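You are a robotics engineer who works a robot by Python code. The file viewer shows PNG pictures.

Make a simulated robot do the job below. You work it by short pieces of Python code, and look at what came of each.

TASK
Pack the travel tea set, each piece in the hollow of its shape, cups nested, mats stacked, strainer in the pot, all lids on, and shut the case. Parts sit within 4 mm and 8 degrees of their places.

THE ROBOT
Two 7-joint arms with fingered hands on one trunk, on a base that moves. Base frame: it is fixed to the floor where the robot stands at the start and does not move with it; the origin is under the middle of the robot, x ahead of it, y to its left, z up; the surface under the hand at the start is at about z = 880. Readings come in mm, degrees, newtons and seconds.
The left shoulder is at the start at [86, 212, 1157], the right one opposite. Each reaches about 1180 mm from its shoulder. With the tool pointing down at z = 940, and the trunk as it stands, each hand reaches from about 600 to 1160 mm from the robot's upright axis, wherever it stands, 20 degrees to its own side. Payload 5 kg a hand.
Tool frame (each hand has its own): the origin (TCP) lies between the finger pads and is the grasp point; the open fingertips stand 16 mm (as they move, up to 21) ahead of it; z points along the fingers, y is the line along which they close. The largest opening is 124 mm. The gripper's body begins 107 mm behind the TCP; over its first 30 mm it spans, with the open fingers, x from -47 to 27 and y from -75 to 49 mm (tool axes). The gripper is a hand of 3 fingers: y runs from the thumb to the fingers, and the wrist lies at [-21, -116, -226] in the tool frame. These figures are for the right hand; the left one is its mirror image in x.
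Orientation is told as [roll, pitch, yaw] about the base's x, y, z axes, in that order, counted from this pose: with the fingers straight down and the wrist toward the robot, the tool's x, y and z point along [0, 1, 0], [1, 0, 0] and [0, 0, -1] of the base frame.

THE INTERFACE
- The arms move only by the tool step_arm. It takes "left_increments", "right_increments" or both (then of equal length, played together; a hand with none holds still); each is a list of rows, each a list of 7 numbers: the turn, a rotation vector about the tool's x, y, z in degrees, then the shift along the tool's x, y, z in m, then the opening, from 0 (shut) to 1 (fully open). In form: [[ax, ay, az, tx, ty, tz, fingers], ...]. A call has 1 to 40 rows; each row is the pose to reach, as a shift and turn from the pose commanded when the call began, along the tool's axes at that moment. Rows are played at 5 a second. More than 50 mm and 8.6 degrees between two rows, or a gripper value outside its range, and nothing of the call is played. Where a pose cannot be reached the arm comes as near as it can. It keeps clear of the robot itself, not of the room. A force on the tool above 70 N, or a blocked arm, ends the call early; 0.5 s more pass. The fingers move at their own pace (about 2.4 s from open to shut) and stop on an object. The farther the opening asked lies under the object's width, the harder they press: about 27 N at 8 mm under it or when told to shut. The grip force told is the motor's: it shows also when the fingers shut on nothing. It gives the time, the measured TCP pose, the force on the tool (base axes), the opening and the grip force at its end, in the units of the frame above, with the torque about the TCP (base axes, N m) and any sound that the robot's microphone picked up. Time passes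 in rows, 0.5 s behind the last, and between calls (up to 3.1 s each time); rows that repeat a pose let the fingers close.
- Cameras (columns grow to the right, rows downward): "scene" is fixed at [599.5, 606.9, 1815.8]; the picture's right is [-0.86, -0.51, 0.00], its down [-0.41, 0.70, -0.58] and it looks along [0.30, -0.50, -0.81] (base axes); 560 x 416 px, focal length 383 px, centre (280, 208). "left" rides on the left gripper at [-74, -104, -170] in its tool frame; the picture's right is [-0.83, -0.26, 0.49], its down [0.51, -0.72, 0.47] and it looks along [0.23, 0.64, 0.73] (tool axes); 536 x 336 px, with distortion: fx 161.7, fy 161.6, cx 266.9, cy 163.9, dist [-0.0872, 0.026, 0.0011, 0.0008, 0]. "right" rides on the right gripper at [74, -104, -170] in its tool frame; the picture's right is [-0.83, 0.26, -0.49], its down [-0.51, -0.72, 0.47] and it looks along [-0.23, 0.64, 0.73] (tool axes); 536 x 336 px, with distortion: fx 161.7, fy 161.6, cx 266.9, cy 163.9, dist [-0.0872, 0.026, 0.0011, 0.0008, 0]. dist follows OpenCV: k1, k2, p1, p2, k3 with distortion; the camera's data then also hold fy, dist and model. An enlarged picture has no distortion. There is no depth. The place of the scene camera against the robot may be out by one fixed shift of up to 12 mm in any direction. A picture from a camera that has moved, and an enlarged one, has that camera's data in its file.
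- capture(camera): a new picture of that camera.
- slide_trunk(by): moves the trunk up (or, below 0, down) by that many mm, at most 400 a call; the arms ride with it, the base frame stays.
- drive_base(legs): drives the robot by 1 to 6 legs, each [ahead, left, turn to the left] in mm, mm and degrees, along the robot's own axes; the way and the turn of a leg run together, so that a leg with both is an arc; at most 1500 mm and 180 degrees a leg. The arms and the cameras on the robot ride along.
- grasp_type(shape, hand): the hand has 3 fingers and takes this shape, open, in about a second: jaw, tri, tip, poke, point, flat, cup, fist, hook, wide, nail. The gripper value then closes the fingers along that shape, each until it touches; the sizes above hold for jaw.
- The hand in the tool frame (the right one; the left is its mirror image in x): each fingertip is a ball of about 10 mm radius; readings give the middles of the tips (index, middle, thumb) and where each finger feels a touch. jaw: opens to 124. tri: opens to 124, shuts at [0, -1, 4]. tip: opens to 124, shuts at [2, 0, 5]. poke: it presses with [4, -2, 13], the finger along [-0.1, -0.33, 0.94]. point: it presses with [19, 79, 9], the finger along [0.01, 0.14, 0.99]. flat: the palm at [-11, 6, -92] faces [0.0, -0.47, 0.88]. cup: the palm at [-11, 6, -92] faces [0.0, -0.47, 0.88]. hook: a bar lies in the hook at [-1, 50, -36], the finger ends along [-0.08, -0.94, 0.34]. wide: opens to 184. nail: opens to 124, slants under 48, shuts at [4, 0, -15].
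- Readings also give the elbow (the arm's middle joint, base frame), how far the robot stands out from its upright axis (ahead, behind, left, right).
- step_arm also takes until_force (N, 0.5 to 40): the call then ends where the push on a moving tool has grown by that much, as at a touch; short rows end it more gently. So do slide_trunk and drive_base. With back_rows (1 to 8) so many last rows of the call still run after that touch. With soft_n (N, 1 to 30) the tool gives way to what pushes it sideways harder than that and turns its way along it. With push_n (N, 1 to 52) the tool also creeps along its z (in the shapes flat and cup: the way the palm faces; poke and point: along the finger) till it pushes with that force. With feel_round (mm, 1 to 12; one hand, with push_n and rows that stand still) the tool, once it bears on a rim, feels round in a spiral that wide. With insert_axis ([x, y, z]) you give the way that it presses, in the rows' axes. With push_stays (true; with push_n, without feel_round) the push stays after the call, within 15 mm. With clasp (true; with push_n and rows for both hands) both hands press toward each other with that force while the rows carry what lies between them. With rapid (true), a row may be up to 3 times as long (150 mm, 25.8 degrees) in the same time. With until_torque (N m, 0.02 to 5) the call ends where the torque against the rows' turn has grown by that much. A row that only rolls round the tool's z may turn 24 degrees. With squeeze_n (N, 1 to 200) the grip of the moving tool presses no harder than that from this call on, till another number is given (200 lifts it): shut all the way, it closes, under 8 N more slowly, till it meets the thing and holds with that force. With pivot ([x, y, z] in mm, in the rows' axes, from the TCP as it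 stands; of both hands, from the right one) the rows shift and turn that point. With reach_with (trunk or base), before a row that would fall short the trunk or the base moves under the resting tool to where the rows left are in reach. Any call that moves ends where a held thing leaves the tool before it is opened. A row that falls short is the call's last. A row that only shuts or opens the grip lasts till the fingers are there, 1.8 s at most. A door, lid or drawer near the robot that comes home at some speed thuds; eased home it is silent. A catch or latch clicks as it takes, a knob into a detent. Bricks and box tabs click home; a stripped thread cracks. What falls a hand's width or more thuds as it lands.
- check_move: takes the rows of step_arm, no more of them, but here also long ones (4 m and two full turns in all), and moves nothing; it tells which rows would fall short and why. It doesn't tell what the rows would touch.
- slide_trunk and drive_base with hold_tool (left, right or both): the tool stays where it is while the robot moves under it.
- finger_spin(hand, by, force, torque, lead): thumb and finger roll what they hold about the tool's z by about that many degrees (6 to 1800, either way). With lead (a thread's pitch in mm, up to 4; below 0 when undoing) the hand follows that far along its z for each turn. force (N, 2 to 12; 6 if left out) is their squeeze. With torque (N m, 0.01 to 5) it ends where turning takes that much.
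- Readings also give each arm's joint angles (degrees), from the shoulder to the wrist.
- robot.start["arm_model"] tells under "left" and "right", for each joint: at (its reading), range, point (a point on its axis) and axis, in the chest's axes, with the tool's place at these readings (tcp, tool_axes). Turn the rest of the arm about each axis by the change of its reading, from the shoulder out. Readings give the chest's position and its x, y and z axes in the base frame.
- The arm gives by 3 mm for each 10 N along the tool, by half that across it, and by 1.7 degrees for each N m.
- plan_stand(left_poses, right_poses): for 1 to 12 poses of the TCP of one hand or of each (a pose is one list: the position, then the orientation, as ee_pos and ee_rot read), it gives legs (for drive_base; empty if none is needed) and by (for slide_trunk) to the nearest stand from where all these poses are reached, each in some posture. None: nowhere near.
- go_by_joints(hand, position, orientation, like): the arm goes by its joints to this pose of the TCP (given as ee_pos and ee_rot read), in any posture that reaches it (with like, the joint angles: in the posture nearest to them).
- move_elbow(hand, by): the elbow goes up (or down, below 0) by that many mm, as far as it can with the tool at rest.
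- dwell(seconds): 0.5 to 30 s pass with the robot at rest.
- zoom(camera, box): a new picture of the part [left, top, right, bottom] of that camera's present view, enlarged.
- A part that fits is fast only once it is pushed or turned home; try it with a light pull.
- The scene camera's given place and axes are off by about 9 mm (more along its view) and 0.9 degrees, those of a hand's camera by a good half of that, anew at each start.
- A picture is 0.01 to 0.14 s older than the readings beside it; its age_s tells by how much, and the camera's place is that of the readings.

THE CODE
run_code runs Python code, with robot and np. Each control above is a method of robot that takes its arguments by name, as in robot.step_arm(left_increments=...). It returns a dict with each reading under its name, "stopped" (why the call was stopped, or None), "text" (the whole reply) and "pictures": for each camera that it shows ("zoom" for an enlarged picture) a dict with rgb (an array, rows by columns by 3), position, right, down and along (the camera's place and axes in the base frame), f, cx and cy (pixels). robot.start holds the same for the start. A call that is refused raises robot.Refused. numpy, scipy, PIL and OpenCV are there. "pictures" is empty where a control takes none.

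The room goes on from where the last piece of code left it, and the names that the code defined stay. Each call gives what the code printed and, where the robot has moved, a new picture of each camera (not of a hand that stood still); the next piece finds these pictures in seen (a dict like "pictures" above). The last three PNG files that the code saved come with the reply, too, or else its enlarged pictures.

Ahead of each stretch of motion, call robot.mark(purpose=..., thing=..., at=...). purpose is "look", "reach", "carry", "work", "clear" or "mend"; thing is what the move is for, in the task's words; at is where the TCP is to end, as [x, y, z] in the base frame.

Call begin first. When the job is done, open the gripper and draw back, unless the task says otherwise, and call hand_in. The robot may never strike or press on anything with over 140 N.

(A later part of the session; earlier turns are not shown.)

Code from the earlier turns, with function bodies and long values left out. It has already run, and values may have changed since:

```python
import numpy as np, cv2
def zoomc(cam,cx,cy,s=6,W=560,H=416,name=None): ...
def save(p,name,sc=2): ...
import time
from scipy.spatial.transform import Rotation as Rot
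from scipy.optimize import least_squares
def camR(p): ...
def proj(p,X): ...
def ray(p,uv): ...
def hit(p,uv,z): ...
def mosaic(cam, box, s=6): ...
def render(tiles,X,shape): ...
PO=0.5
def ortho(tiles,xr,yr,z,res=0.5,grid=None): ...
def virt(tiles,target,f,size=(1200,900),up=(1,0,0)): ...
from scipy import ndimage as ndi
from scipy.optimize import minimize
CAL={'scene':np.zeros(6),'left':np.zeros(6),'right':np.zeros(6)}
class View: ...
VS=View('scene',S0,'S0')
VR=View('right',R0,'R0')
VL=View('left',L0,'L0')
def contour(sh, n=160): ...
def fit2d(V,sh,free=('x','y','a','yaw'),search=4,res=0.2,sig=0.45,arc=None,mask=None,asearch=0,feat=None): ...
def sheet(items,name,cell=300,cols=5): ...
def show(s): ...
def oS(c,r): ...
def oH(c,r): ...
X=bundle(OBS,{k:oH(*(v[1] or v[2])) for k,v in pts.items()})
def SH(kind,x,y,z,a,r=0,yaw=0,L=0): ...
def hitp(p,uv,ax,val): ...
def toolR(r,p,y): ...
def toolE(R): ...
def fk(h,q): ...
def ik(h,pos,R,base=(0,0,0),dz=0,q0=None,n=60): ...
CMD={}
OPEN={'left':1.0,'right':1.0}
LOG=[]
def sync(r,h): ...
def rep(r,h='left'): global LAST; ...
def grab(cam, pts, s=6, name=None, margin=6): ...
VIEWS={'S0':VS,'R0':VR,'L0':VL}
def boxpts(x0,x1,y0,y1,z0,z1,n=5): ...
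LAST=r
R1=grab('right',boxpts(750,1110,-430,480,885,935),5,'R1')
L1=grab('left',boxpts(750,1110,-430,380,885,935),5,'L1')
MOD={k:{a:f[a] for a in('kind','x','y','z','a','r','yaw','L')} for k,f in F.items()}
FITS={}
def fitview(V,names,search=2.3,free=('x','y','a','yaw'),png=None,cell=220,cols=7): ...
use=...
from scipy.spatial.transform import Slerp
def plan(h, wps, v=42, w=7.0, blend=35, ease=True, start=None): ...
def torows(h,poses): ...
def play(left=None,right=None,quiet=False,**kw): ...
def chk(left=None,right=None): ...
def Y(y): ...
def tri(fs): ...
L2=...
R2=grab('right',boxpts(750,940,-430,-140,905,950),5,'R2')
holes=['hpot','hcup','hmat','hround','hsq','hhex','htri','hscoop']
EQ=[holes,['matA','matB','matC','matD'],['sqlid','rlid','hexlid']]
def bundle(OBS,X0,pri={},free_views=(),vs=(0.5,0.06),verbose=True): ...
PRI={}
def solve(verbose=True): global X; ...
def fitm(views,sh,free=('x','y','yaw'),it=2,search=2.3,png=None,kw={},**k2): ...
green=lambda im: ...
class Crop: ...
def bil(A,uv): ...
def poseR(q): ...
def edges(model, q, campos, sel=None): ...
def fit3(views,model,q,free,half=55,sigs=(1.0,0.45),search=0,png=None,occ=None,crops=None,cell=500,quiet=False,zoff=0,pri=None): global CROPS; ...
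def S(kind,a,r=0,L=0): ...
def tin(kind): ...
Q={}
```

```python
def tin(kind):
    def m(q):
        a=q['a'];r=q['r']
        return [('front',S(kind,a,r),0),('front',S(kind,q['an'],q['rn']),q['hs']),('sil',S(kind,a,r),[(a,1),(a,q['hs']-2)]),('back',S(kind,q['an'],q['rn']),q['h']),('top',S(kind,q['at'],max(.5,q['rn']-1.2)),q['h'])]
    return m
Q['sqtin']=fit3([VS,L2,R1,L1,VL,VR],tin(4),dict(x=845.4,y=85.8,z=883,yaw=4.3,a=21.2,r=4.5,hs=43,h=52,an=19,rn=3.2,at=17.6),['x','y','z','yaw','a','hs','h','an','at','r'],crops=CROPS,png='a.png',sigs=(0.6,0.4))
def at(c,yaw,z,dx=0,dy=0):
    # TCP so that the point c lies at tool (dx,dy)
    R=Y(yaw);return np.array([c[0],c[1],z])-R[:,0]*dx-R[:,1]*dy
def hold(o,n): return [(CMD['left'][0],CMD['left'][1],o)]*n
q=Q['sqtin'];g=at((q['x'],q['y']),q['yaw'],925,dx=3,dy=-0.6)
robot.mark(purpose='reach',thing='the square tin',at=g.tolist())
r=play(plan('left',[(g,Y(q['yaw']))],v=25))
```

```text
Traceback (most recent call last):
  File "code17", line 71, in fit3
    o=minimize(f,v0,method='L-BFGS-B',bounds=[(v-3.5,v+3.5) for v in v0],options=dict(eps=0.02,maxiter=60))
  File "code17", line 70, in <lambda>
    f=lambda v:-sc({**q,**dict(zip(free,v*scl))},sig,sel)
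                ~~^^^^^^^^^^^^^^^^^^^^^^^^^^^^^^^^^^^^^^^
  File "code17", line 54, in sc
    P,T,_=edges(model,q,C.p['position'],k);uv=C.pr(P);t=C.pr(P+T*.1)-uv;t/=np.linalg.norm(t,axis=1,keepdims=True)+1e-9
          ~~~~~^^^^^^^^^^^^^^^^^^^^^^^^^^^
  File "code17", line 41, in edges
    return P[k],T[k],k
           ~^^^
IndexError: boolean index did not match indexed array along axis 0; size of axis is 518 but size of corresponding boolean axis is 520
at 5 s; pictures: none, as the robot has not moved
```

```python
def edges(model,q,campos,sel=None):
    R=poseR(q);t=np.array([q['x'],q['y'],q['z']]);c=R.T@(campos-t);Ps=[];Ts=[];ks=[]
    for j,e in enumerate(model(q)):
        sh=dict(e[1],x=0,y=0)
        if e[0]=='sil':
            pr=np.array(e[2],float);P0,N=contour(sh,96);n=e[3] if len(e)>3 else 24;zs=pr[0,1]+(np.arange(n)+.5)/n*(pr[-1,1]-pr[0,1])
            aa=np.interp(zs,pr[:,1],pr[:,0]);sl=(np.interp(zs+.3,pr[:,1],pr[:,0])-np.interp(zs-.3,pr[:,1],pr[:,0]))/.6
            P=P0[None]+(aa-sh['a'])[:,None,None]*N[None]
            f=((c[:2]-P)*N[None]).sum(2)-sl[:,None]*(c[2]-zs)[:,None];f2=np.roll(f,-1,1)
            for sgn in(1,-1):
                m=(sgn*f>0)&(sgn*f2<=0);i=m.argmax(1);r=np.arange(n);w=(f[r,i]/(f[r,i]-f2[r,i]+1e-12)).clip(0,1)[:,None]
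                pp=P[r,i]*(1-w)+P[r,(i+1)%len(N)]*w;nn=N[i]*(1-w)+N[(i+1)%len(N)]*w
                p3=np.c_[pp,zs];n3=np.c_[nn,-sl];tt=np.cross(n3,c-p3)
                Ps.append(p3);Ts.append(tt/np.linalg.norm(tt,axis=1,keepdims=True));ks.append(m.any(1))
        else:
            P,N=contour(sh,120);P3=np.c_[P,np.full(len(P),e[2])];d=c-P3;d/=np.linalg.norm(d,axis=1,keepdims=True)
            s_=(d[:,:2]*N).sum(1)-(e[3] if len(e)>3 else 0)*d[:,2]
            k=np.ones(len(P),bool) if e[0]=='top' else s_>0.08 if e[0]=='front' else s_<-0.05
            if sh['kind'] in(3,4,6):
                m=120//sh['kind'];i=np.arange(len(P))%m;ns=int(m*.72);k&=(i<ns)|((i-ns)%3==1)
            Ps.append(P3);Ts.append(np.c_[-N[:,1],N[:,0],np.zeros(len(P))]);ks.append(k)
    P=np.vstack(Ps)@R.T+t;T=np.vstack(Ts)@R.T;k=np.concatenate(ks) if sel is None else sel
    return P[k],T[k],k
Q['sqtin']=fit3([VS,L2,R1,L1,VL,VR],tin(4),dict(x=845.4,y=85.8,z=883,yaw=4.3,a=21.2,r=4.5,hs=43,h=52,an=19,rn=3.2,at=17.6),['x','y','z','yaw','a','hs','h','an','at','r'],crops=CROPS,png='a.png',sigs=(0.6,0.4))
def at(c,yaw,z,dx=0,dy=0):
    R=Y(yaw);return np.array([c[0],c[1],z])-R[:,0]*dx-R[:,1]*dy
def hold(o,n): return [(CMD['left'][0],CMD['left'][1],o)]*n
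q=Q['sqtin'];g=at((q['x'],q['y']),q['yaw'],925,dx=3,dy=-0.6)
assert abs(g[0]-845.5)<3 and abs(g[1]-83)<3
robot.mark(purpose='reach',thing='the square tin',at=g.tolist())
r=play(plan('left',[(g,Y(q['yaw']))],v=25))
```

```text
fit {'x': 845.42, 'y': 85.89, 'z': 882.39, 'yaw': 4.38, 'a': 20.96, 'r': 3.65, 'hs': 41.53, 'h': 52.26, 'an': 17.75, 'rn': 3.2, 'at': 17.77} scores [1.76 1.47 1.73 1.39 1.41 1.5 ]
t 6.7 stopped: None
  ee_pos [845.3, 84.2, 924.6];  ee_rot [-0.3, 0.0, 4.4];  ft_force [0.8, 1.0, -0.7];  wrist_torque [0.02, 0.0, -0.04];  gripper_width 63.6;  grasp_force 0.1;  fingertips [[-8.7, 41.8, 5.2], [15.7, 41.6, 5.2], [-0.1, -43.1, 3.5]];  joint angles [87.6, 48.9, -48.1, 120.2, 43.9, -93.9, 56.8];  elbow [494.6, 434.9, 989.9];
  cmd [846.25  82.94 925.  ] [0.   0.   4.38]
  | left_touch: [[-12.0, 60.1, -10.4], -, -]
  | left joints allow a turn about the tool's z of: [230.0, -110.0]
at 7 s; pictures: scene, left, a.png
```

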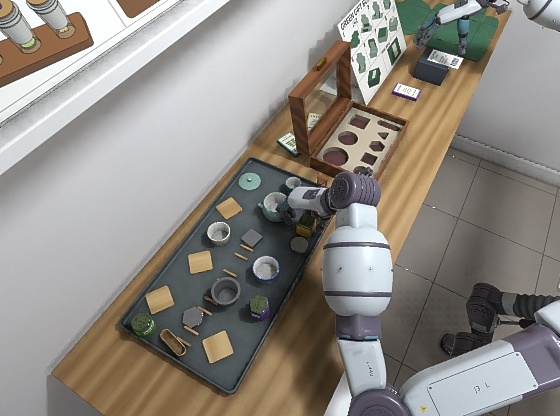

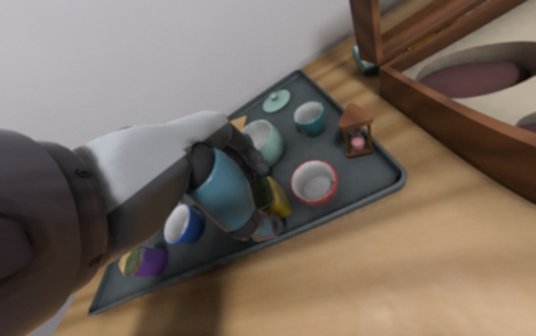

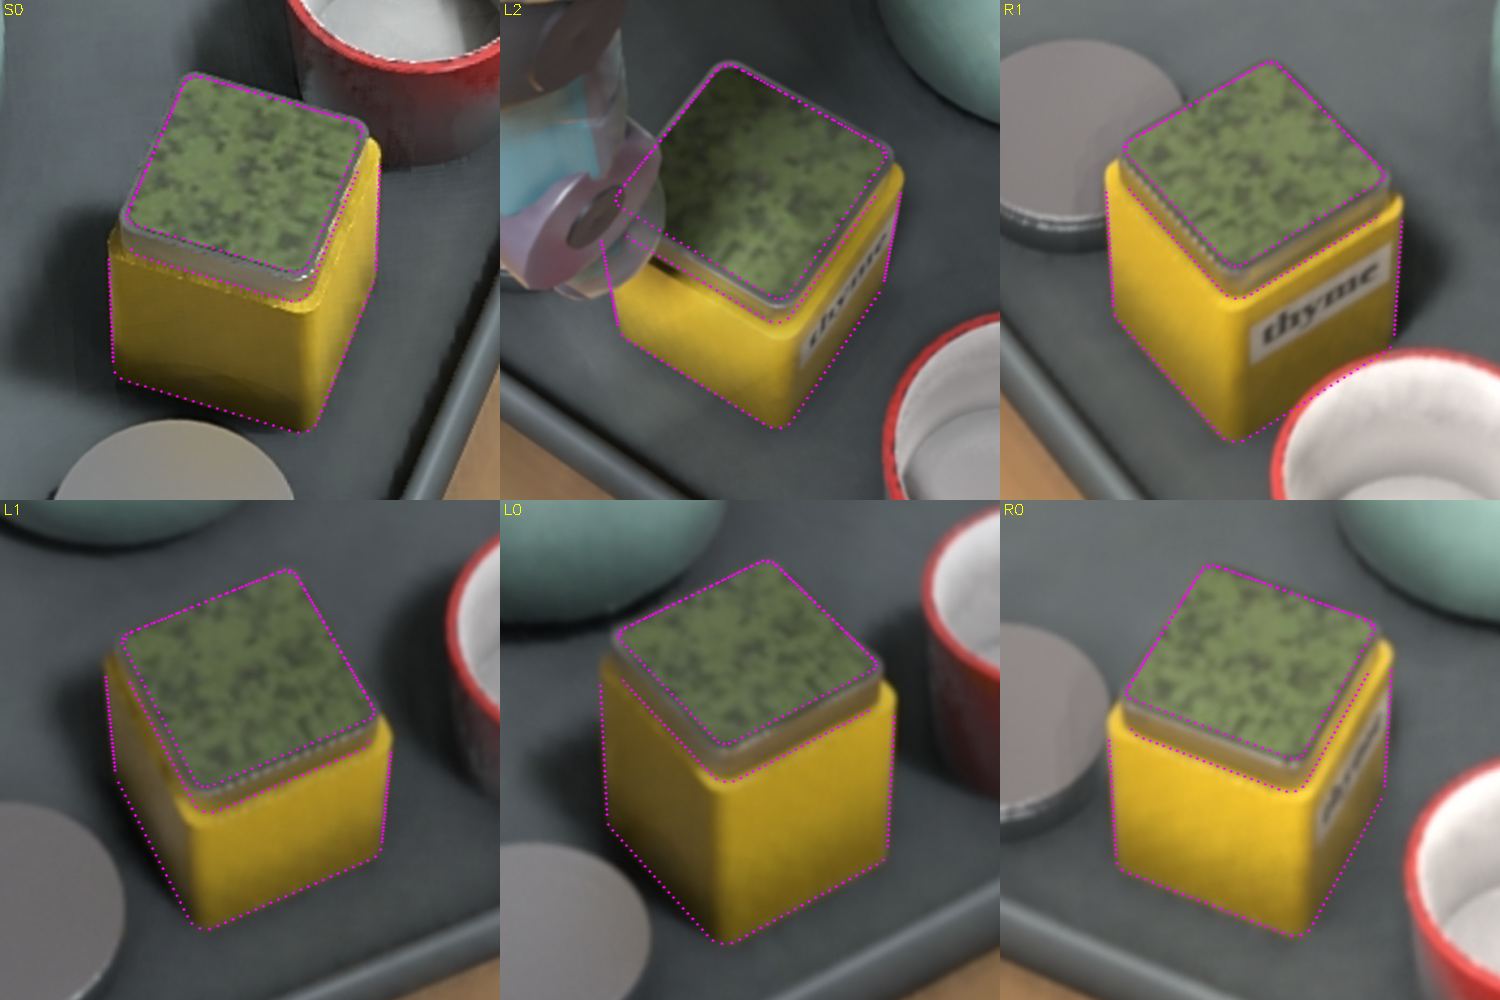

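```python
r=play(hold(0.2,2),squeeze_n=12)
L3=grab('left',boxpts(800,980,30,130,882,940),6,'L3')
S1=grab('scene',boxpts(800,990,30,130,882,980),6,'S1')
save(virt(L3.T(),(860,83,925),900,(900,700),up=(0,0,1)),'a.png',1)
save(virt(S1.T(),(880,83,935),3500,(900,700),up=(0,0,1)),'b.png',1)
```

```text
t 8.3 stopped: None
  ee_pos [846.0, 82.5, 925.9];  ee_rot [-0.3, 0.0, 4.4];  ft_force [0.3, 0.8, -0.4];  wrist_torque [0.01, 0.03, -0.01];  gripper_width 37.5;  grasp_force 11.8;  fingertips [[-9.1, 26.6, 5.0], [14.6, 27.8, 4.8], [-0.1, -29.9, 3.2]];  joint angles [87.6, 48.8, -48.1, 120.1, 43.9, -93.9, 56.8];  elbow [496.0, 436.8, 988.8];
  cmd [846.25  82.94 925.  ] [0.   0.   4.38]
  | left_touch: [[-9.4, 20.2, 4.3], [15.0, 20.1, 5.1], [-0.3, -23.0, 3.0]]
  | left joints allow a turn about the tool's z of: [230.0, -110.0]
at 8 s; pictures: scene, left, a.png, b.png
```

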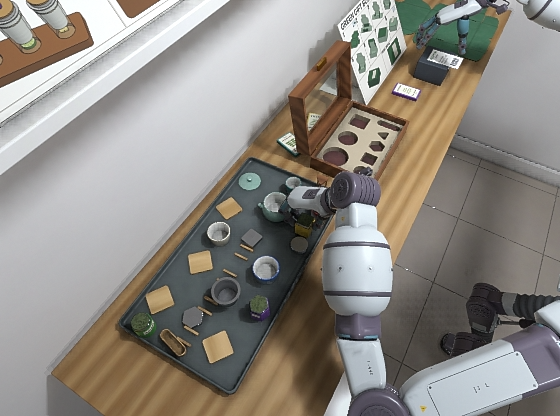

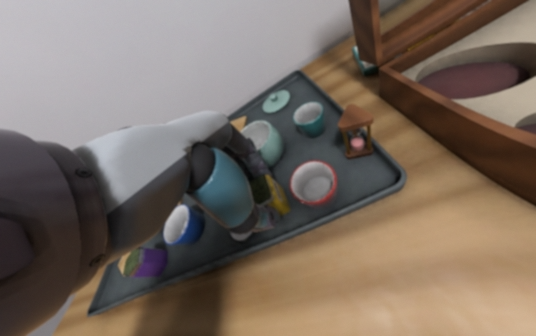

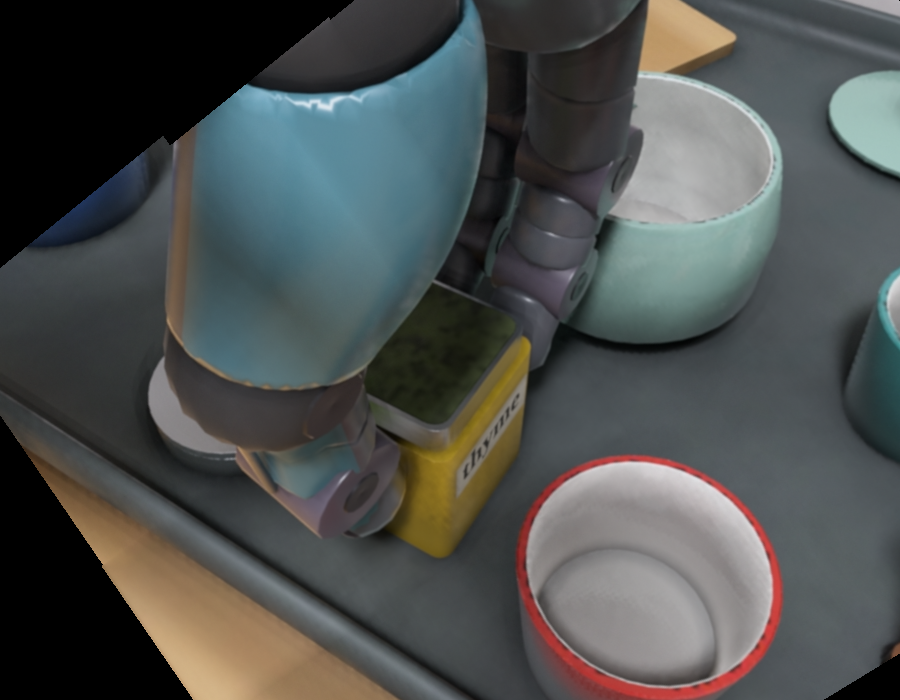

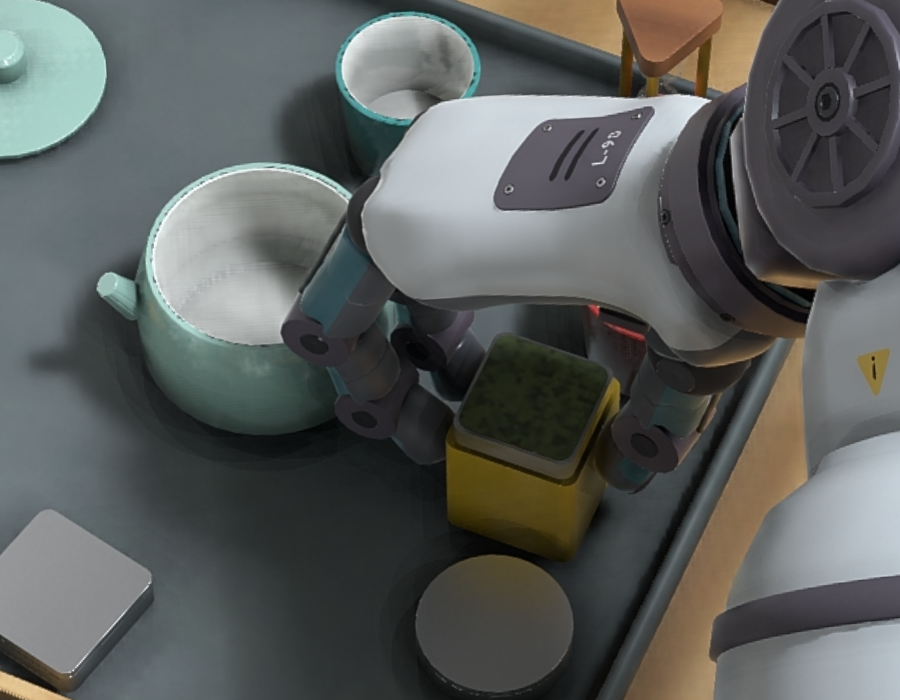

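```python
def carry(to,yaw,zup,zover=None,R=None,v=42,o=None,blend=40,**kw):
    p=CMD['left'][0];to=np.array(to,float);R=Y(yaw) if R is None else R
    wps=[((p[0],p[1],zup),None),((to[0],to[1],zover or zup),R,o),(to,R,o)]
    return play(plan('left',wps,v=v,blend=blend),**kw)
HY=0.4
hh=MOD['hsq'];g=at((hh['x'],hh['y']),HY,953,dx=3,dy=-1.2)
robot.mark(purpose='carry',thing='the square tin',at=(g-[0,0,26]).tolist())
r=carry(g,HY,1008,1000)
def look(tag,c,half=60,cams=('scene','left','right'),z=(900,960)):
    out=[]
    for cam in cams:
        pts=boxpts(c[0]-half,c[0]+half,c[1]-half,c[1]+half,z[0],z[1])
        if cam=='right': pts=np.vstack([pts,boxpts(765,935,-420,-145,904,904)])
        if cam=='left': pts=np.vstack([pts,boxpts(765,935,-420,-145,904,904)]) if c[1]<-100 else pts
        out.append(grab(cam,pts,6 if cam=='scene' else 5,cam[0].upper()+tag))
    return out
t0=time.time();vs=look('4',(hh['x'],hh['y']));print(time.time()-t0)
sheet([(V.name,virt(V.T(),(hh['x'],hh['y'],925),np.linalg.norm(V.pose()[0]-[hh['x'],hh['y'],925])/0.3,(520,520),up=(0,0,1))['rgb']) for V in vs],'a.png',520,3)
fitview(vs[1],holes,png='b.png',search=3,cell=250,cols=4)
```

```text
t 11.4 stopped: None
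  ee_pos [798.6, -238.9, 953.0];  ee_rot [0.0, -0.3, 0.6];  ft_force [-0.5, 0.1, -0.7];  wrist_torque [0.0, -0.01, 0.01];  gripper_width 36.7;  grasp_force 12.1;  fingertips [[-8.0, 27.0, 5.2], [14.6, 27.8, 4.8], [-0.1, -29.9, 3.2]];  joint angles [112.6, 18.8, -77.1, 113.0, 47.0, -101.7, 84.8];  elbow [666.1, 215.4, 1089.0];
  cmd [ 798.15 -239.19  953.  ] [0.  0.  0.4]
  | left_touch: [[-8.2, 20.3, 4.1], [15.0, 20.5, 5.2], [0.4, -21.8, 2.9]]
  | left joints allow a turn about the tool's z of: [240.0, -90.0]
8.86055874824524
at 11 s; pictures: scene, left, a.png, b.png
```

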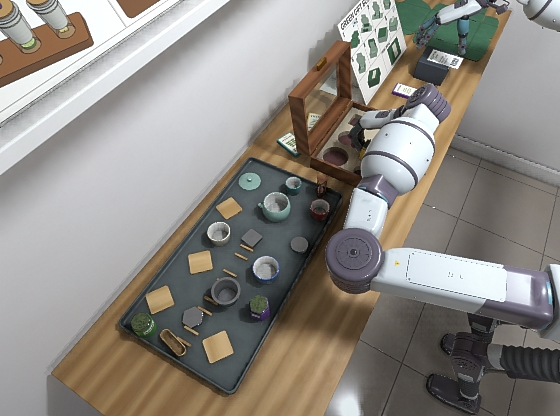

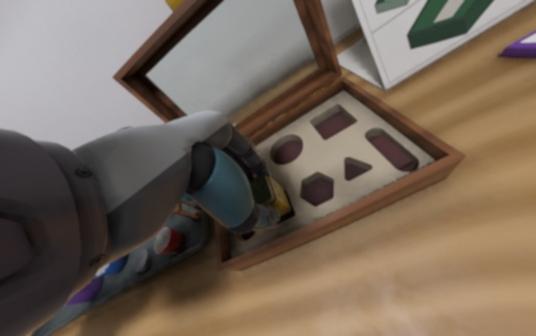

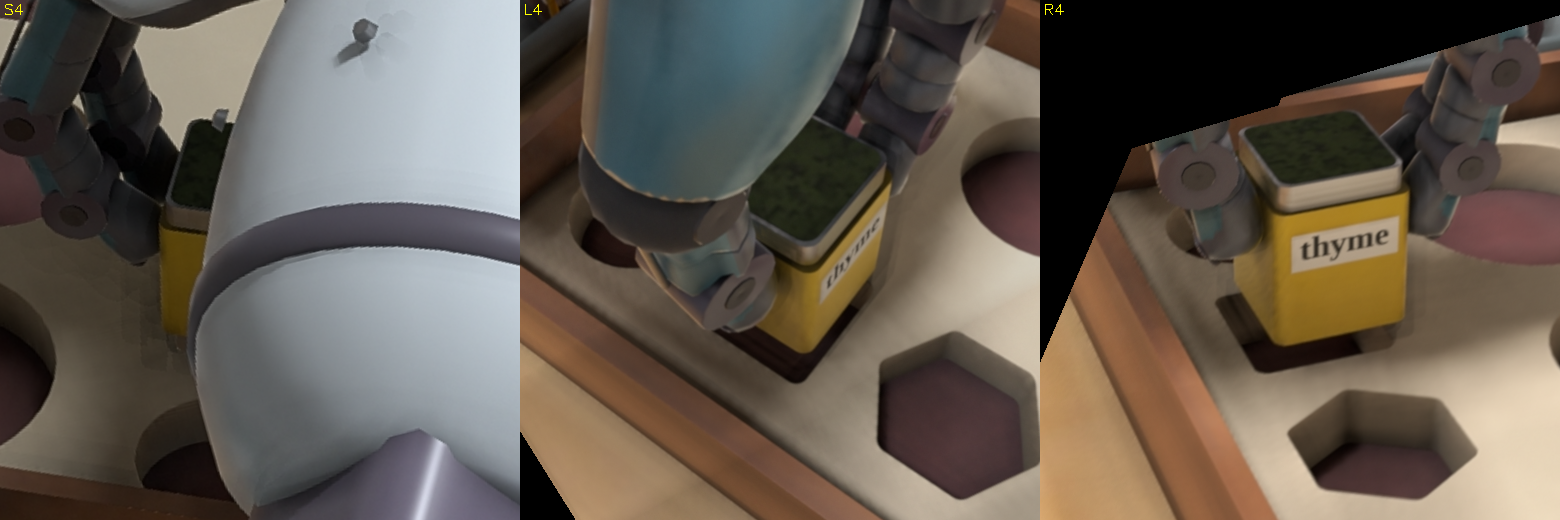

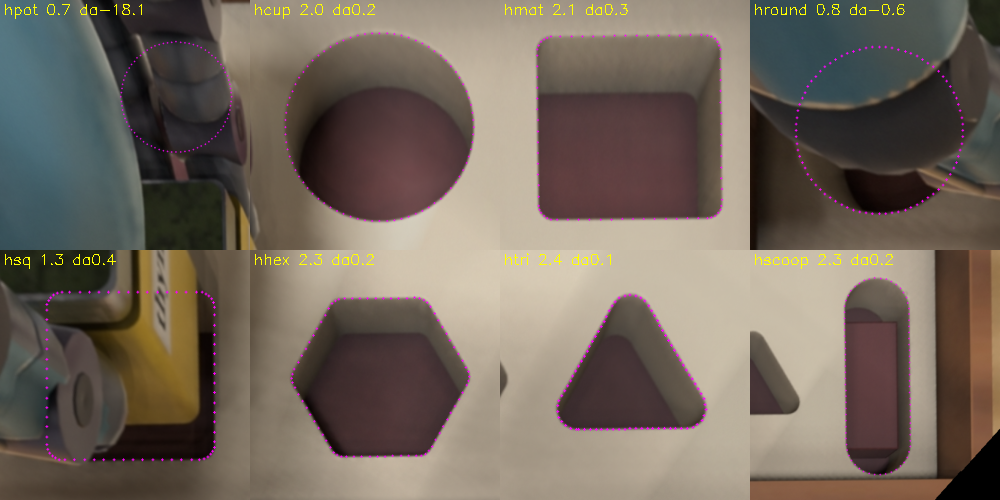

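```python
use['L4']=['hcup','hmat','hhex','htri','hscoop']
fitview(vs[2],['hcup','hmat','hhex','htri','hscoop'],search=2.3);use['R4']=['hcup','hmat','hhex','htri']
solve()
print('hollow yaws',[[round(FITS[(v,k)]['yaw']%30,2) for k in('hmat','hhex','htri','hscoop')] for v in('S0','L4','R4')])
q0=dict(Q['sqtin'],x=MOD['hsq']['x'],y=MOD['hsq']['y'],z=910.5,yaw=0.4,an=19,hs=43,rx=0,ry=0)
q=fit3(vs[1:],tin(4),q0,['x','y','z','yaw','rx','ry'],zoff=25,half=48,search=1.5,png='a.png',cell=700)
q=fit3(vs[1:],tin(4),q,['x','y','z','yaw','rx','ry','an','hs','at','h'],crops=CROPS,png='a.png',cell=700,sigs=(0.5,0.35))
print(MOD['hsq'])
```

```text
{'scene': array([-13.48,   3.16,   8.96,  -0.7 ,  -0.32,  -0.35]), 'left': array([ 1.54,  3.58,  2.17,  0.35, -0.19, -0.44]), 'right': array([ 2.7 , -0.65, -6.33,  0.1 ,  0.1 , -0.16])}
S0 rms 0.06 worst hpot 0.12 
R1 rms 0.06 worst hcup 0.10 [ 0.35  0.48  0.27 -0.04 -0.01  0.02]
L1 rms 0.05 worst rlid 0.10 [ 0.68 -0.36  0.49  0.04 -0.01 -0.02]
R0 rms 0.04 worst matA 0.07 [-0.48 -0.53 -0.39  0.02  0.   -0.06]
L0 rms 0.07 worst hpot 0.15 [-0.23  0.79  0.14 -0.01  0.02 -0.02]
L2 rms 0.04 worst red 0.08 [ 0.09 -0.23 -0.88 -0.02 -0.01  0.02]
R2 rms 0.08 worst hscoop 0.20 [0.52 0.21 0.3  0.01 0.04 0.03]
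L4 rms 0.07 worst hscoop 0.15 [-0.42  0.03  0.17 -0.   -0.01  0.  ]
R4 rms 0.04 worst htri 0.07 [-0.27 -0.2  -0.3   0.01 -0.03  0.01]
cream [1035.13  233.35  921.  ] 30.32 | hcup [ 892.85 -285.    903.04] 32.67 | hexlid [957.62 450.57 893.24] 23.15 | hhex [ 796.95 -299.98  903.08] 23.25 | hmat [ 893.75 -376.89  903.01] 29.6 | hpot [ 891.91 -191.11  903.  ] 41.17 | hround [ 795.8  -174.05  903.02] 23.88 | hscoop [ 800.12 -408.99  903.  ] 12.93 | hsq [ 796.4  -236.    903.05] 21.8 | htri [ 797.51 -357.92  903.04] 12.87 | matA [1059.27  457.4   887.35] 29.02 | matB [1036.69  321.35  887.36] 28.97 | matC [1073.11  138.98  887.29] 28.86 | matD [865.57 474.99 887.32] 29.03 | potlid [1077.87   22.76  886.03] 33.71 | red [837.93  19.35 921.07] 26.82 | rlid [835.66 140.81 893.24] 23.43 | sqlid [958.46 190.53 893.27] 21.59 | strainer [917.23 363.14 926.43] 35.36 | teal [945.74 -16.74 920.8 ] 23.3 | 
hollow yaws [[np.float64(0.39), np.float64(0.35), np.float64(0.62), np.float64(0.76)], [np.float64(0.63), np.float64(0.66), np.float64(0.65), np.float64(0.69)], [np.float64(0.58), np.float64(0.52), np.float64(0.4), np.float64(0.54)]]
  fit {'x': 801.33, 'y': -234.98, 'z': 910.88, 'yaw': 1.87, 'a': 20.96, 'r': 3.65, 'hs': 43, 'h': 52.26, 'an': 19, 'rn': 3.2, 'at': 17.77, 'rx': 1.35, 'ry': 0.13} scores [1.12 1.69]
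  fit {'x': 801.32, 'y': -234.89, 'z': 910.72, 'yaw': 1.86, 'a': 20.96, 'r': 3.65, 'hs': 43.59, 'h': 52.07, 'an': 19.24, 'rn': 3.2, 'at': 17.93, 'rx': 1.26, 'ry': 0.32} scores [1.06 1.63]
{'kind': 4, 'x': np.float64(796.4004635918075), 'y': np.float64(-235.99917265580464), 'z': np.float64(903.0484922055317), 'a': np.float64(21.8004035324573), 'r': np.float64(4.1627758249336235), 'yaw': np.float64(0.39600974301230035), 'L': 0}
at 11 s; pictures: a.png
```

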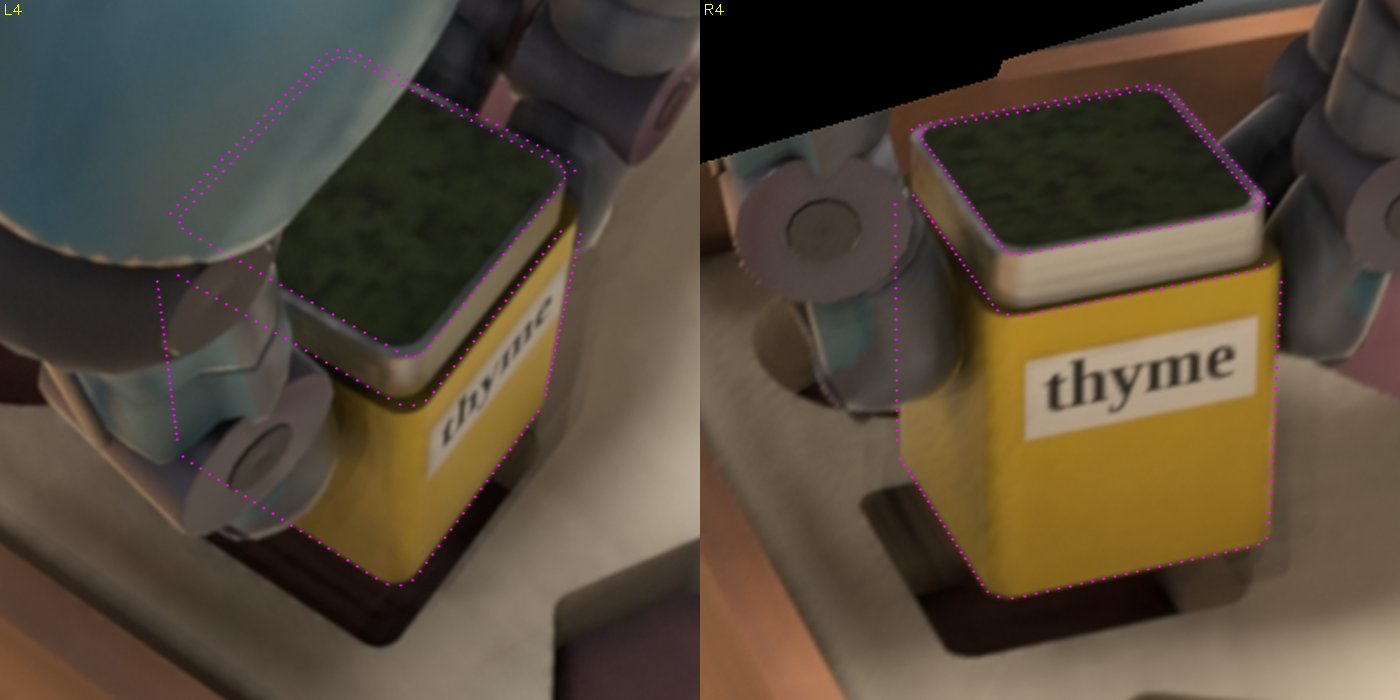

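```python
VOFF=np.array([4.0,0.3,0.])  # vision minus robot
def aligned(q,x,y,z,yaw=None,level=True):
    # TCP pose that brings the measured object pose q to the given pose
    Rq=poseR(q);Rt=poseR(dict(yaw=q.get('yaw',0) if yaw is None else yaw,rx=0 if level else q.get('rx',0),ry=0 if level else q.get('ry',0)));D=Rt@Rq.T
    p,R=CMD['left'];o=np.array([q['x'],q['y'],q['z']])-VOFF
    return np.array([x,y,z])-VOFF+D@(p-o),D@R
def down(p,R,dz,step=5,o=None):
    n=int(np.ceil(abs(dz)/step));return [(p-[0,0,dz*(i+1)/n],R,OPEN['left'] if o is None else o) for i in range(n)]
HY=0.58;hh=MOD['hsq']
p,R=aligned(q,hh['x'],hh['y'],907,HY)
rows=plan('left',[(p,R)],v=4,ease=False)+[(p,R,OPEN['left'])]+down(p,R,26)
r=play(rows,until_force=5)
```

```text
t 14.0 stopped: stopped in row 9 (left hand): the force on the tool changed by as much as was asked; the commanded pose now lies on the row's line, as far along as the tool got
  ee_pos [793.3, -240.0, 926.6];  ee_rot [-1.3, -0.4, -0.8];  ft_force [0.0, -1.3, 1.7];  wrist_torque [-0.03, 0.06, 0.05];  gripper_width 36.3;  grasp_force 11.8;  fingertips [[-8.0, 27.0, 5.2], [14.6, 27.8, 4.8], [0.1, -30.3, 3.9]];  joint angles [110.0, 19.9, -77.9, 114.4, 44.3, -99.4, 85.0];  elbow [662.4, 222.6, 1064.8];
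  cmd [ 793.3 -240.   926.6] [-1.3 -0.4 -0.8]
  | left_touch: [[-8.2, 19.4, 5.4], [15.3, 19.4, 5.1], [0.4, -22.2, 3.6]]
  | left joints allow a turn about the tool's z of: [250.0, -90.0]
  | stopped in row 9 (left hand): the force on the tool changed by as much as was asked; the commanded pose now lies on the row's line, as far along as the tool got
at 14 s; pictures: scene, left
```

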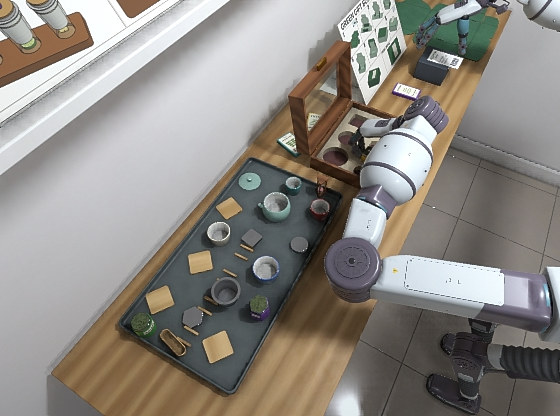

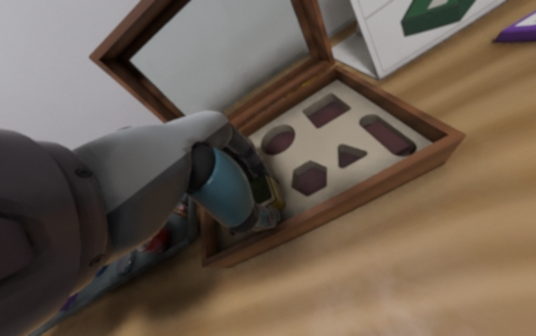

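```python
RCT={'left':Y(3.8).T@L2.R0,'right':Y(15).T@R2.R0}
CPRI=[('left',1,-5.6,0.4)]
_old=bundle
def bundle(OBS,X0,pri={},free_views=(),vs=(0.5,0.06),verbose=True):
    names=sorted({o[0] for o in OBS});idx={n:i for i,n in enumerate(names)};cams=['scene','left','right'];fv=list(free_views)
    sg={'scene':np.array([10,10,12,.9,.9,.9]),'left':np.array([4,4,4,.4,.4,.4]),'right':np.array([4,4,4,.4,.4,.4])}
    views=list({id(o[1]):o[1] for o in OBS}.values())
    groups=[(V,np.array([idx[o[0]] for o in OBS if o[1] is V]),np.array([o[2] for o in OBS if o[1] is V]),np.array([o[3] for o in OBS if o[1] is V])) for V in views]
    eq=[[idx[n] for n in g if n in idx] for g in EQ]
    def unpack(v):
        return {c:v[6*i:6*i+6] for i,c in enumerate(cams)},{id(V):v[18+6*i:24+6*i] for i,V in enumerate(fv)},v[18+6*len(fv):].reshape(-1,3)
    def res(v,raw=False):
        C,D,X=unpack(v);r=[]
        for V,I,d,w in groups:
            p,R=V.pose(C[V.cam],D.get(id(V)));q=(X[I]-p)@R
            e=q-d*(q*d).sum(1)[:,None]
            r.append(np.linalg.norm(e,axis=1) if raw else (e/w[:,None]).ravel())
        if raw: return r
        for c in cams: r.append(C[c]/sg[c])
        for c,ax,val,s in CPRI: r.append([((RCT[c]@C[c][:3])[ax]-val)/s])
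        for V in fv: r.append(D[id(V)]/np.array([vs[0]]*3+[vs[1]]*3))
        for g in eq: r.append((X[g,2]-X[g,2].mean())/0.1)
        for (n,ax),(val,s) in PRI.items():
            if n in idx: r.append([(X[idx[n],ax]-val)/s])
        return np.concatenate(r)
    v0=np.concatenate([CAL[c] for c in cams]+[V.d for V in fv]+[X0[n] for n in names])
    o=least_squares(res,v0,loss='soft_l1',f_scale=2)
    C,D,X=unpack(o.x)
    for c in cams: CAL[c]=C[c].copy()
    for V in fv: V.d=D[id(V)].copy()
    rr=res(o.x,True)
    if verbose:
        print(CAL,{c:RCT[c]@CAL[c][:3] for c in RCT})
        for (V,I,d,w),r in zip(groups,rr): print(V.name,'rms %.2f'%np.sqrt((r**2).mean()),'worst',names[I[r.argmax()]],'%.2f'%r.max(),V.d if V in fv else '')
    return {n:X[idx[n]] for n in names}
print(RCT['left']@CAL['left'][:3])
CPRI=[('left',1,(RCT['left']@CAL['left'][:3])[1]-4.0,0.3)]
solve();VOFF=np.zeros(3)
TZ=MOD['matA']['z']-5.8
Q['rtin']=fit3([VS,VR],tin('circ'),dict(x=1039,y=529,z=TZ,a=23,r=0,hs=43,h=52.2,an=21.2,rn=0,at=20),['x','y','a','an','at'],zoff=27,half=48,png='a.png',search=0)
Q['hextin']=fit3([VS,VR,VL,L2],tin(6),dict(x=824,y=353,z=TZ,yaw=-17.5,a=22.5,r=4,hs=43,h=52.2,an=20.7,rn=3.5,at=19.4),['x','y','z','yaw','a','an','at'],zoff=27,half=48,png='b.png',search=1.5)
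```

```text
[ 1.02 -1.59  4.03]
{'scene': array([-10.16,   5.01,   7.49,  -0.68,  -0.32,  -0.36]), 'left': array([ 2.66,  6.4 , -0.36,  0.35, -0.18, -0.46]), 'right': array([ 1.89,  2.07, -8.88,  0.1 ,  0.09, -0.17])} {'left': array([ 0.93, -5.55,  4.07]), 'right': array([-0.55, -6.69, -6.46])}
S0 rms 0.06 worst hpot 0.11 
R1 rms 0.06 worst hcup 0.09 [ 0.51  0.56  0.29 -0.04 -0.    0.01]
L1 rms 0.05 worst rlid 0.10 [ 0.62 -0.36  0.49  0.04 -0.01 -0.02]
R0 rms 0.04 worst matA 0.06 [-0.43 -0.39 -0.41  0.02  0.01 -0.06]
L0 rms 0.08 worst hpot 0.16 [-0.29  0.87  0.1  -0.01  0.02 -0.02]
L2 rms 0.05 worst red 0.09 [-0.02 -0.22 -0.74 -0.02 -0.02  0.02]
R2 rms 0.08 worst hscoop 0.20 [0.34 0.14 0.29 0.01 0.04 0.03]
L4 rms 0.07 worst hscoop 0.15 [-0.25 -0.17  0.19  0.01 -0.   -0.  ]
R4 rms 0.05 worst htri 0.07 [-0.38 -0.24 -0.32  0.01 -0.05  0.01]
cream [1031.44  233.33  920.75] 30.33 | hcup [ 889.21 -285.43  902.8 ] 32.68 | hexlid [953.82 450.66 892.98] 23.16 | hhex [ 793.23 -300.43  902.84] 23.26 | hmat [ 890.14 -377.41  902.76] 29.61 | hpot [ 888.24 -191.45  902.76] 41.19 | hround [ 792.05 -174.38  902.79] 23.89 | hscoop [ 796.44 -409.55  902.76] 12.94 | hsq [ 792.67 -236.39  902.81] 21.81 | htri [ 793.81 -358.43  902.8 ] 12.87 | matA [1055.53  457.5   887.07] 29.03 | matB [1032.98  321.38  887.09] 28.99 | matC [1069.47  138.9   887.03] 28.88 | matD [861.72 475.08 887.05] 29.04 | potlid [1074.26   22.61  885.78] 33.72 | red [834.17  19.17 920.85] 26.83 | rlid [831.87 140.71 892.98] 23.44 | sqlid [954.74 190.47 893.01] 21.6 | strainer [913.44 363.18 926.19] 35.37 | teal [942.06 -16.94 920.56] 23.31 | 
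  fit {'x': 1036.39, 'y': 528.75, 'z': np.float64(881.27), 'a': 23.01, 'r': 0, 'hs': 43, 'h': 52.2, 'an': 20.62, 'rn': 0, 'at': 20.75} scores [1.68 1.59]
  fit {'x': 824.41, 'y': 352.24, 'z': 881.29, 'yaw': -17.4, 'a': 22.48, 'r': 4, 'hs': 43, 'h': 52.2, 'an': 19.83, 'rn': 3.5, 'at': 19.66} scores [1.77 1.62 1.42 1.58]
at 14 s; pictures: a.png, b.png
```

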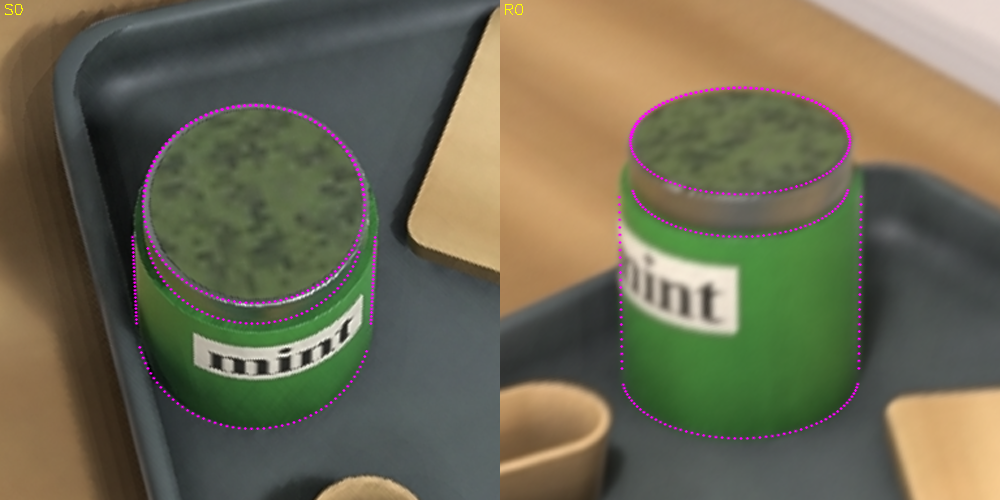

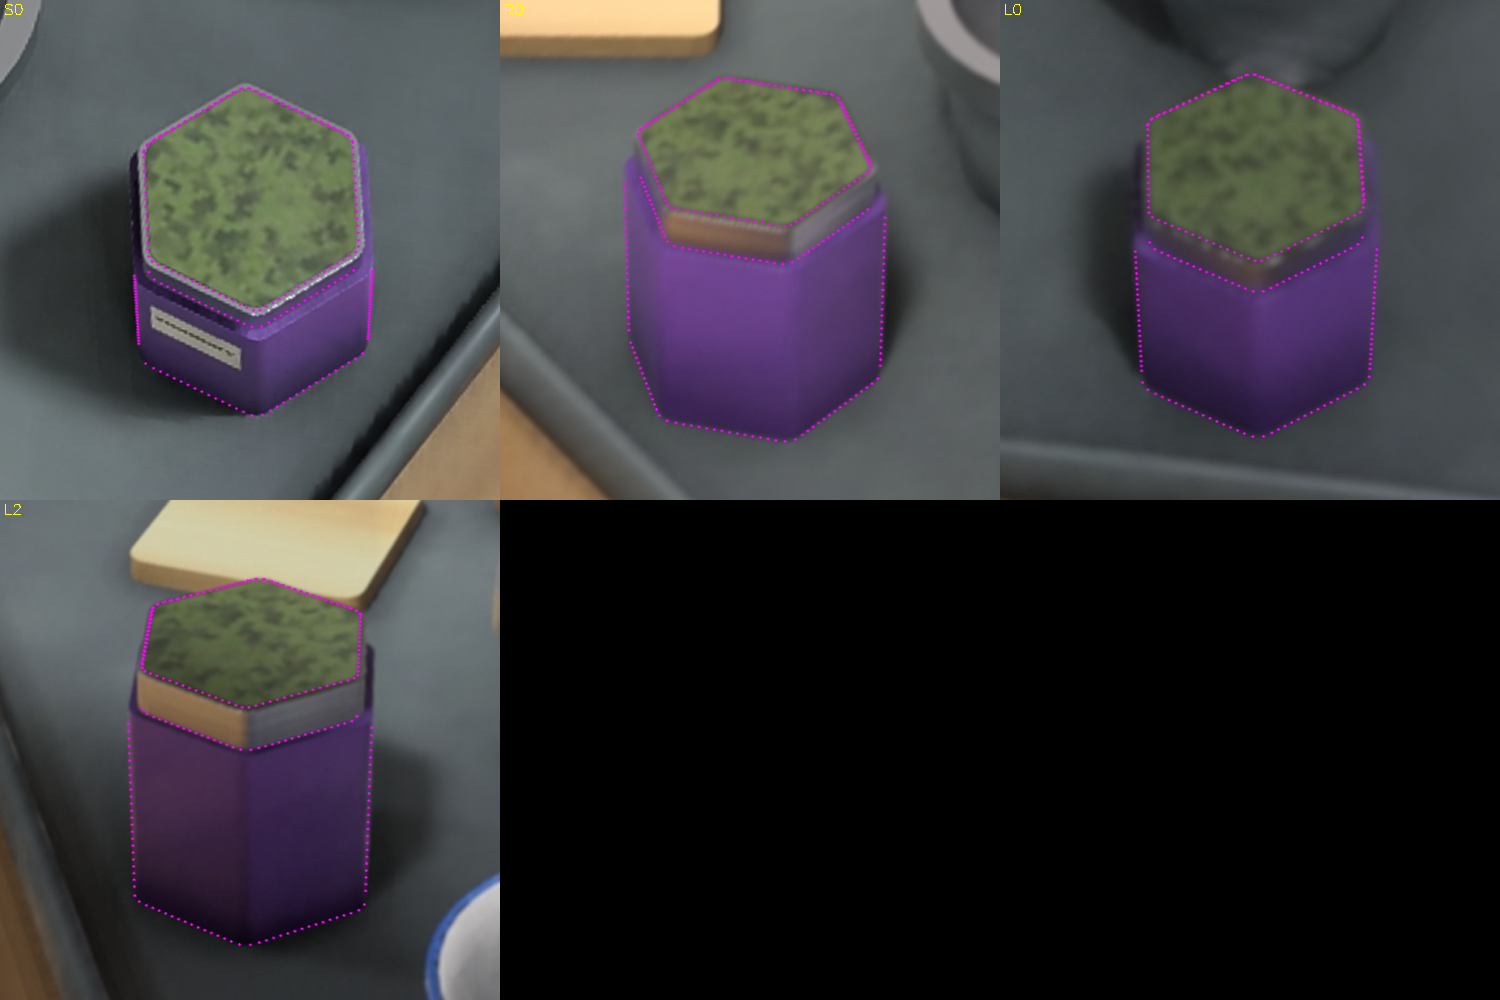

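```python
CMD['left']=(np.array([p[0],p[1],926.6]),R)
def onpath(start,poses,pm):
    best=(1e9,None);prev=start
    for b in poses:
        d=b[0]-prev[0];L=d@d;u=np.clip((pm-prev[0])@d/L,0,1) if L>1e-9 else 1.;x=prev[0]+u*d;e=np.linalg.norm(x-pm)
        if e<best[0]: best=(e,(x,Slerp([0,1],Rot.from_matrix([prev[1],b[1]]))(u).as_matrix()))
        prev=b
    return best[1]
BIAS=[]
def play(left=None,right=None,quiet=False,**kw):
    a={};n=max(len(x) for x in(left,right) if x)
    for h,x in(('left',left),('right',right)):
        if x: a[h+'_increments']=torows(h,x+[x[-1]]*(n-len(x)))
    r=robot.step_arm(**a,**kw)
    for h,x in(('left',left),('right',right)):
        if x:
            OPEN[h]=x[-1][2]
            if 'push_n' in kw or 'soft_n' in kw: sync(r,h)
            elif r['stopped']:
                if "row's line" in r['stopped']: CMD[h]=onpath(CMD[h],x,np.array(r[h+'_ee_pos']))
                else: sync(r,h)
            else: CMD[h]=(x[-1][0].copy(),x[-1][1].copy())
            rep(r,h)
    return r
def rep(r,h='left'):
    global LAST
    LAST=r;LOG.append({k:v for k,v in r.items() if k!='pictures'})
    print('t',r.get('time'),'stopped:',r.get('stopped'))
    for k in('ee_pos','ee_rot','ft_force','wrist_torque','gripper_width','grasp_force','fingertips','touch','joint angles','elbow'): print(' ',k,r.get(h+'_'+k),end=';')
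    print('\n  cmd',CMD[h][0],toolE(CMD[h][1]),'meas-cmd',np.array(r[h+'_ee_pos'])-CMD[h][0])
    known=('left_','right_','time','trunk travel','robot x','stands out','chest','left joints allow','right joints allow','stopped in')
    for l in r['text'].split('\n'):
        if not l.startswith(known): print('  |',l)
def op(w): return (w+0.9)/124.
def fetch(g,R,o,zup=1000,zover=None,v=45,rise=None,**kw):
    p=CMD['left'][0];g=np.array(g,float)
    wps=[((p[0],p[1],zup),None,None),((g[0],g[1],zover or zup),R,o),(g,R,o)]
    return play(plan('left',wps,v=v,blend=40),**kw)
robot.mark(purpose='clear',thing='the square tin',at=[793,-240,1000])
r=play(hold(op(46),2))
q=Q['rtin'];g=at((q['x'],q['y']),15,923.5,dx=3,dy=-0.7)
robot.mark(purpose='reach',thing='the round tin',at=g.tolist())
r=fetch(g,Y(15),op(58),1005)
```

```text
t 15.5 stopped: None
  ee_pos [793.3, -240.6, 925.7];  ee_rot [-1.4, -0.4, -0.8];  ft_force [2.9, -0.2, -0.2];  wrist_torque [0.02, 0.03, 0.0];  gripper_width 46.0;  grasp_force 0.1;  fingertips [[-8.8, 33.1, 4.7], [15.3, 32.6, 3.9], [0.1, -33.6, 2.6]];  touch [None, None, [0.0, -48.3, -5.5]];  joint angles [109.9, 19.9, -78.0, 114.4, 44.2, -99.3, 85.0];  elbow [658.7, 226.1, 1066.4];
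  cmd [ 792.93 -239.37  926.6 ] [-1.27 -0.32 -0.88] meas-cmd [ 0.37 -1.23 -0.9 ]
t 20.6 stopped: None
  ee_pos [1038.7, 526.9, 922.5];  ee_rot [0.0, 0.1, 15.0];  ft_force [-0.5, -0.3, -0.6];  wrist_torque [0.0, 0.02, 0.01];  gripper_width 57.7;  grasp_force 0.0;  fingertips [[-7.8, 39.2, 4.7], [15.4, 38.5, 4.8], [0.1, -40.0, 3.1]];  touch None;  joint angles [106.9, 57.8, -62.6, 60.6, 65.8, -62.4, 16.6];  elbow [483.4, 481.4, 1098.2];
  cmd [1037.84  526.03  923.5 ] [ 0.  0. 15.] meas-cmd [ 0.86  0.87 -1.  ]
at 21 s; pictures: scene, left
```

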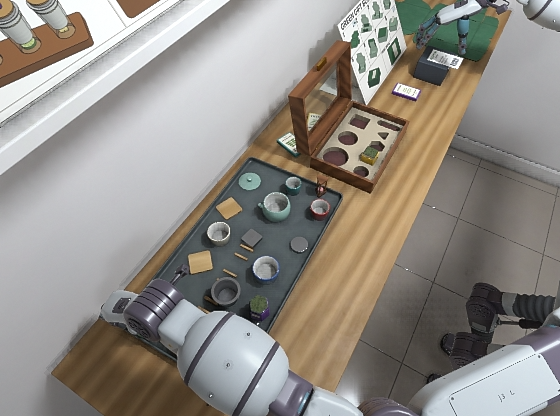

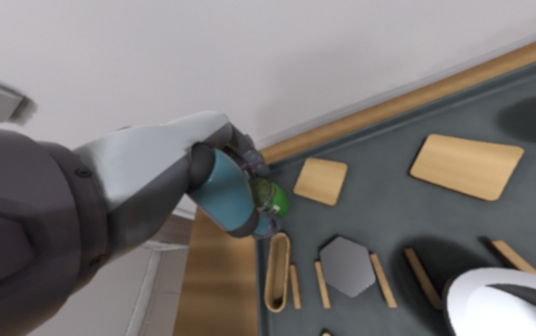

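```python
L5=grab('left',boxpts(915,1100,280,560,882,935),5,'L5');S5=grab('scene',boxpts(740,950,-440,-130,903,940),6,'S5')
fitview(S5,['hpot','hcup','hmat','hhex','htri','hscoop'],search=1.5)
for k in['hpot','hcup','hmat','hhex','htri','hscoop']: print(k,np.array([FITS[('S5',k)][a]-MOD[k][a] for a in 'xy']),end=' ')
print()
fitview(L5,['matA','matB','hexlid'],png='a.png',cell=400)
for k in['matA','matB','hexlid']: print(k,np.array([FITS[('L5',k)][a]-MOD[k][a] for a in 'xy']),end=' ')
use['L5']=['matA','matB','hexlid'];solve()
q=fit3([VS,VR,L5],tin('circ'),Q['rtin'],['x','y','z'],zoff=27,half=48,png='b.png');Q['rtin']=q
print('tool',CMD['left'][1].T@(np.array([q['x'],q['y'],q['z']])-CMD['left'][0]))
```

```text
hpot [0.02 0.13] hcup [-0.01 -0.02] hmat [-0.02 -0.06] hhex [ 0.05 -0.03] htri [ 0.08 -0.14] hscoop [-0.04  0.03] 
matA [-2.13 -0.48] matB [-1.87 -0.51] hexlid [-2.11 -0.56] {'scene': array([-8.28,  4.07,  9.57, -0.66, -0.34, -0.41]), 'left': array([ 4.66,  5.24, -0.82,  0.33, -0.2 , -0.49]), 'right': array([ 3.75,  3.05, -8.3 ,  0.11,  0.06, -0.22])} {'left': array([-1.42, -5.53,  4.16]), 'right': array([-2.73, -6.54, -6.48])}
S0 rms 0.06 worst potlid 0.11 
R1 rms 0.05 worst htri 0.08 [ 0.53  0.53  0.34 -0.05  0.    0.01]
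L1 rms 0.05 worst red 0.10 [ 0.76 -0.25  0.43  0.02  0.01 -0.02]
R0 rms 0.04 worst hround 0.05 [-0.33 -0.32 -0.36  0.01  0.02 -0.06]
L0 rms 0.07 worst hpot 0.16 [ 0.03  0.88  0.05 -0.02  0.03 -0.03]
L2 rms 0.06 worst red 0.12 [-0.02 -0.04 -1.03 -0.04 -0.02  0.02]
R2 rms 0.08 worst hscoop 0.20 [0.31 0.14 0.25 0.02 0.03 0.04]
L4 rms 0.08 worst hscoop 0.16 [-0.48 -0.21  0.19  0.01 -0.02 -0.01]
R4 rms 0.05 worst htri 0.07 [-0.41 -0.26 -0.37  0.02 -0.05  0.01]
L5 rms 0.03 worst matB 0.03 [-0.18 -0.31  0.29  0.04 -0.01  0.03]
cream [1030.7   231.05  920.93] 30.29 | hcup [ 889.18 -287.44  903.02] 32.63 | hexlid [952.89 448.05 893.21] 23.12 | hhex [ 793.29 -302.53  903.07] 23.23 | hmat [ 890.2  -379.37  903.  ] 29.57 | hpot [ 888.11 -193.5   902.98] 41.12 | hround [ 791.98 -176.54  903.01] 23.86 | hscoop [ 796.61 -411.57  902.98] 12.92 | hsq [ 792.67 -238.51  903.04] 21.78 | htri [ 793.93 -360.49  903.03] 12.85 | matA [1054.47  454.96  887.27] 28.99 | matB [1032.13  319.    887.29] 28.94 | matC [1068.78  136.74  887.24] 28.83 | matD [860.91 472.37 887.27] 29.0 | potlid [1073.7    20.57  886.  ] 33.67 | red [833.88  16.92 921.04] 26.79 | rlid [831.44 138.35 893.21] 23.4 | sqlid [954.11 188.17 893.24] 21.57 | strainer [912.68 360.67 926.37] 35.32 | teal [941.68 -19.07 920.76] 23.28 | 
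  fit {'x': 1035.4, 'y': 526.06, 'z': 881.15, 'a': 23.01, 'r': 0, 'hs': 43, 'h': 52.2, 'an': 20.62, 'rn': 0, 'at': 20.75} scores [1.68 1.59 1.09]
tool [ 0.66 -2.35 42.35]
at 21 s; pictures: a.png, b.png
```

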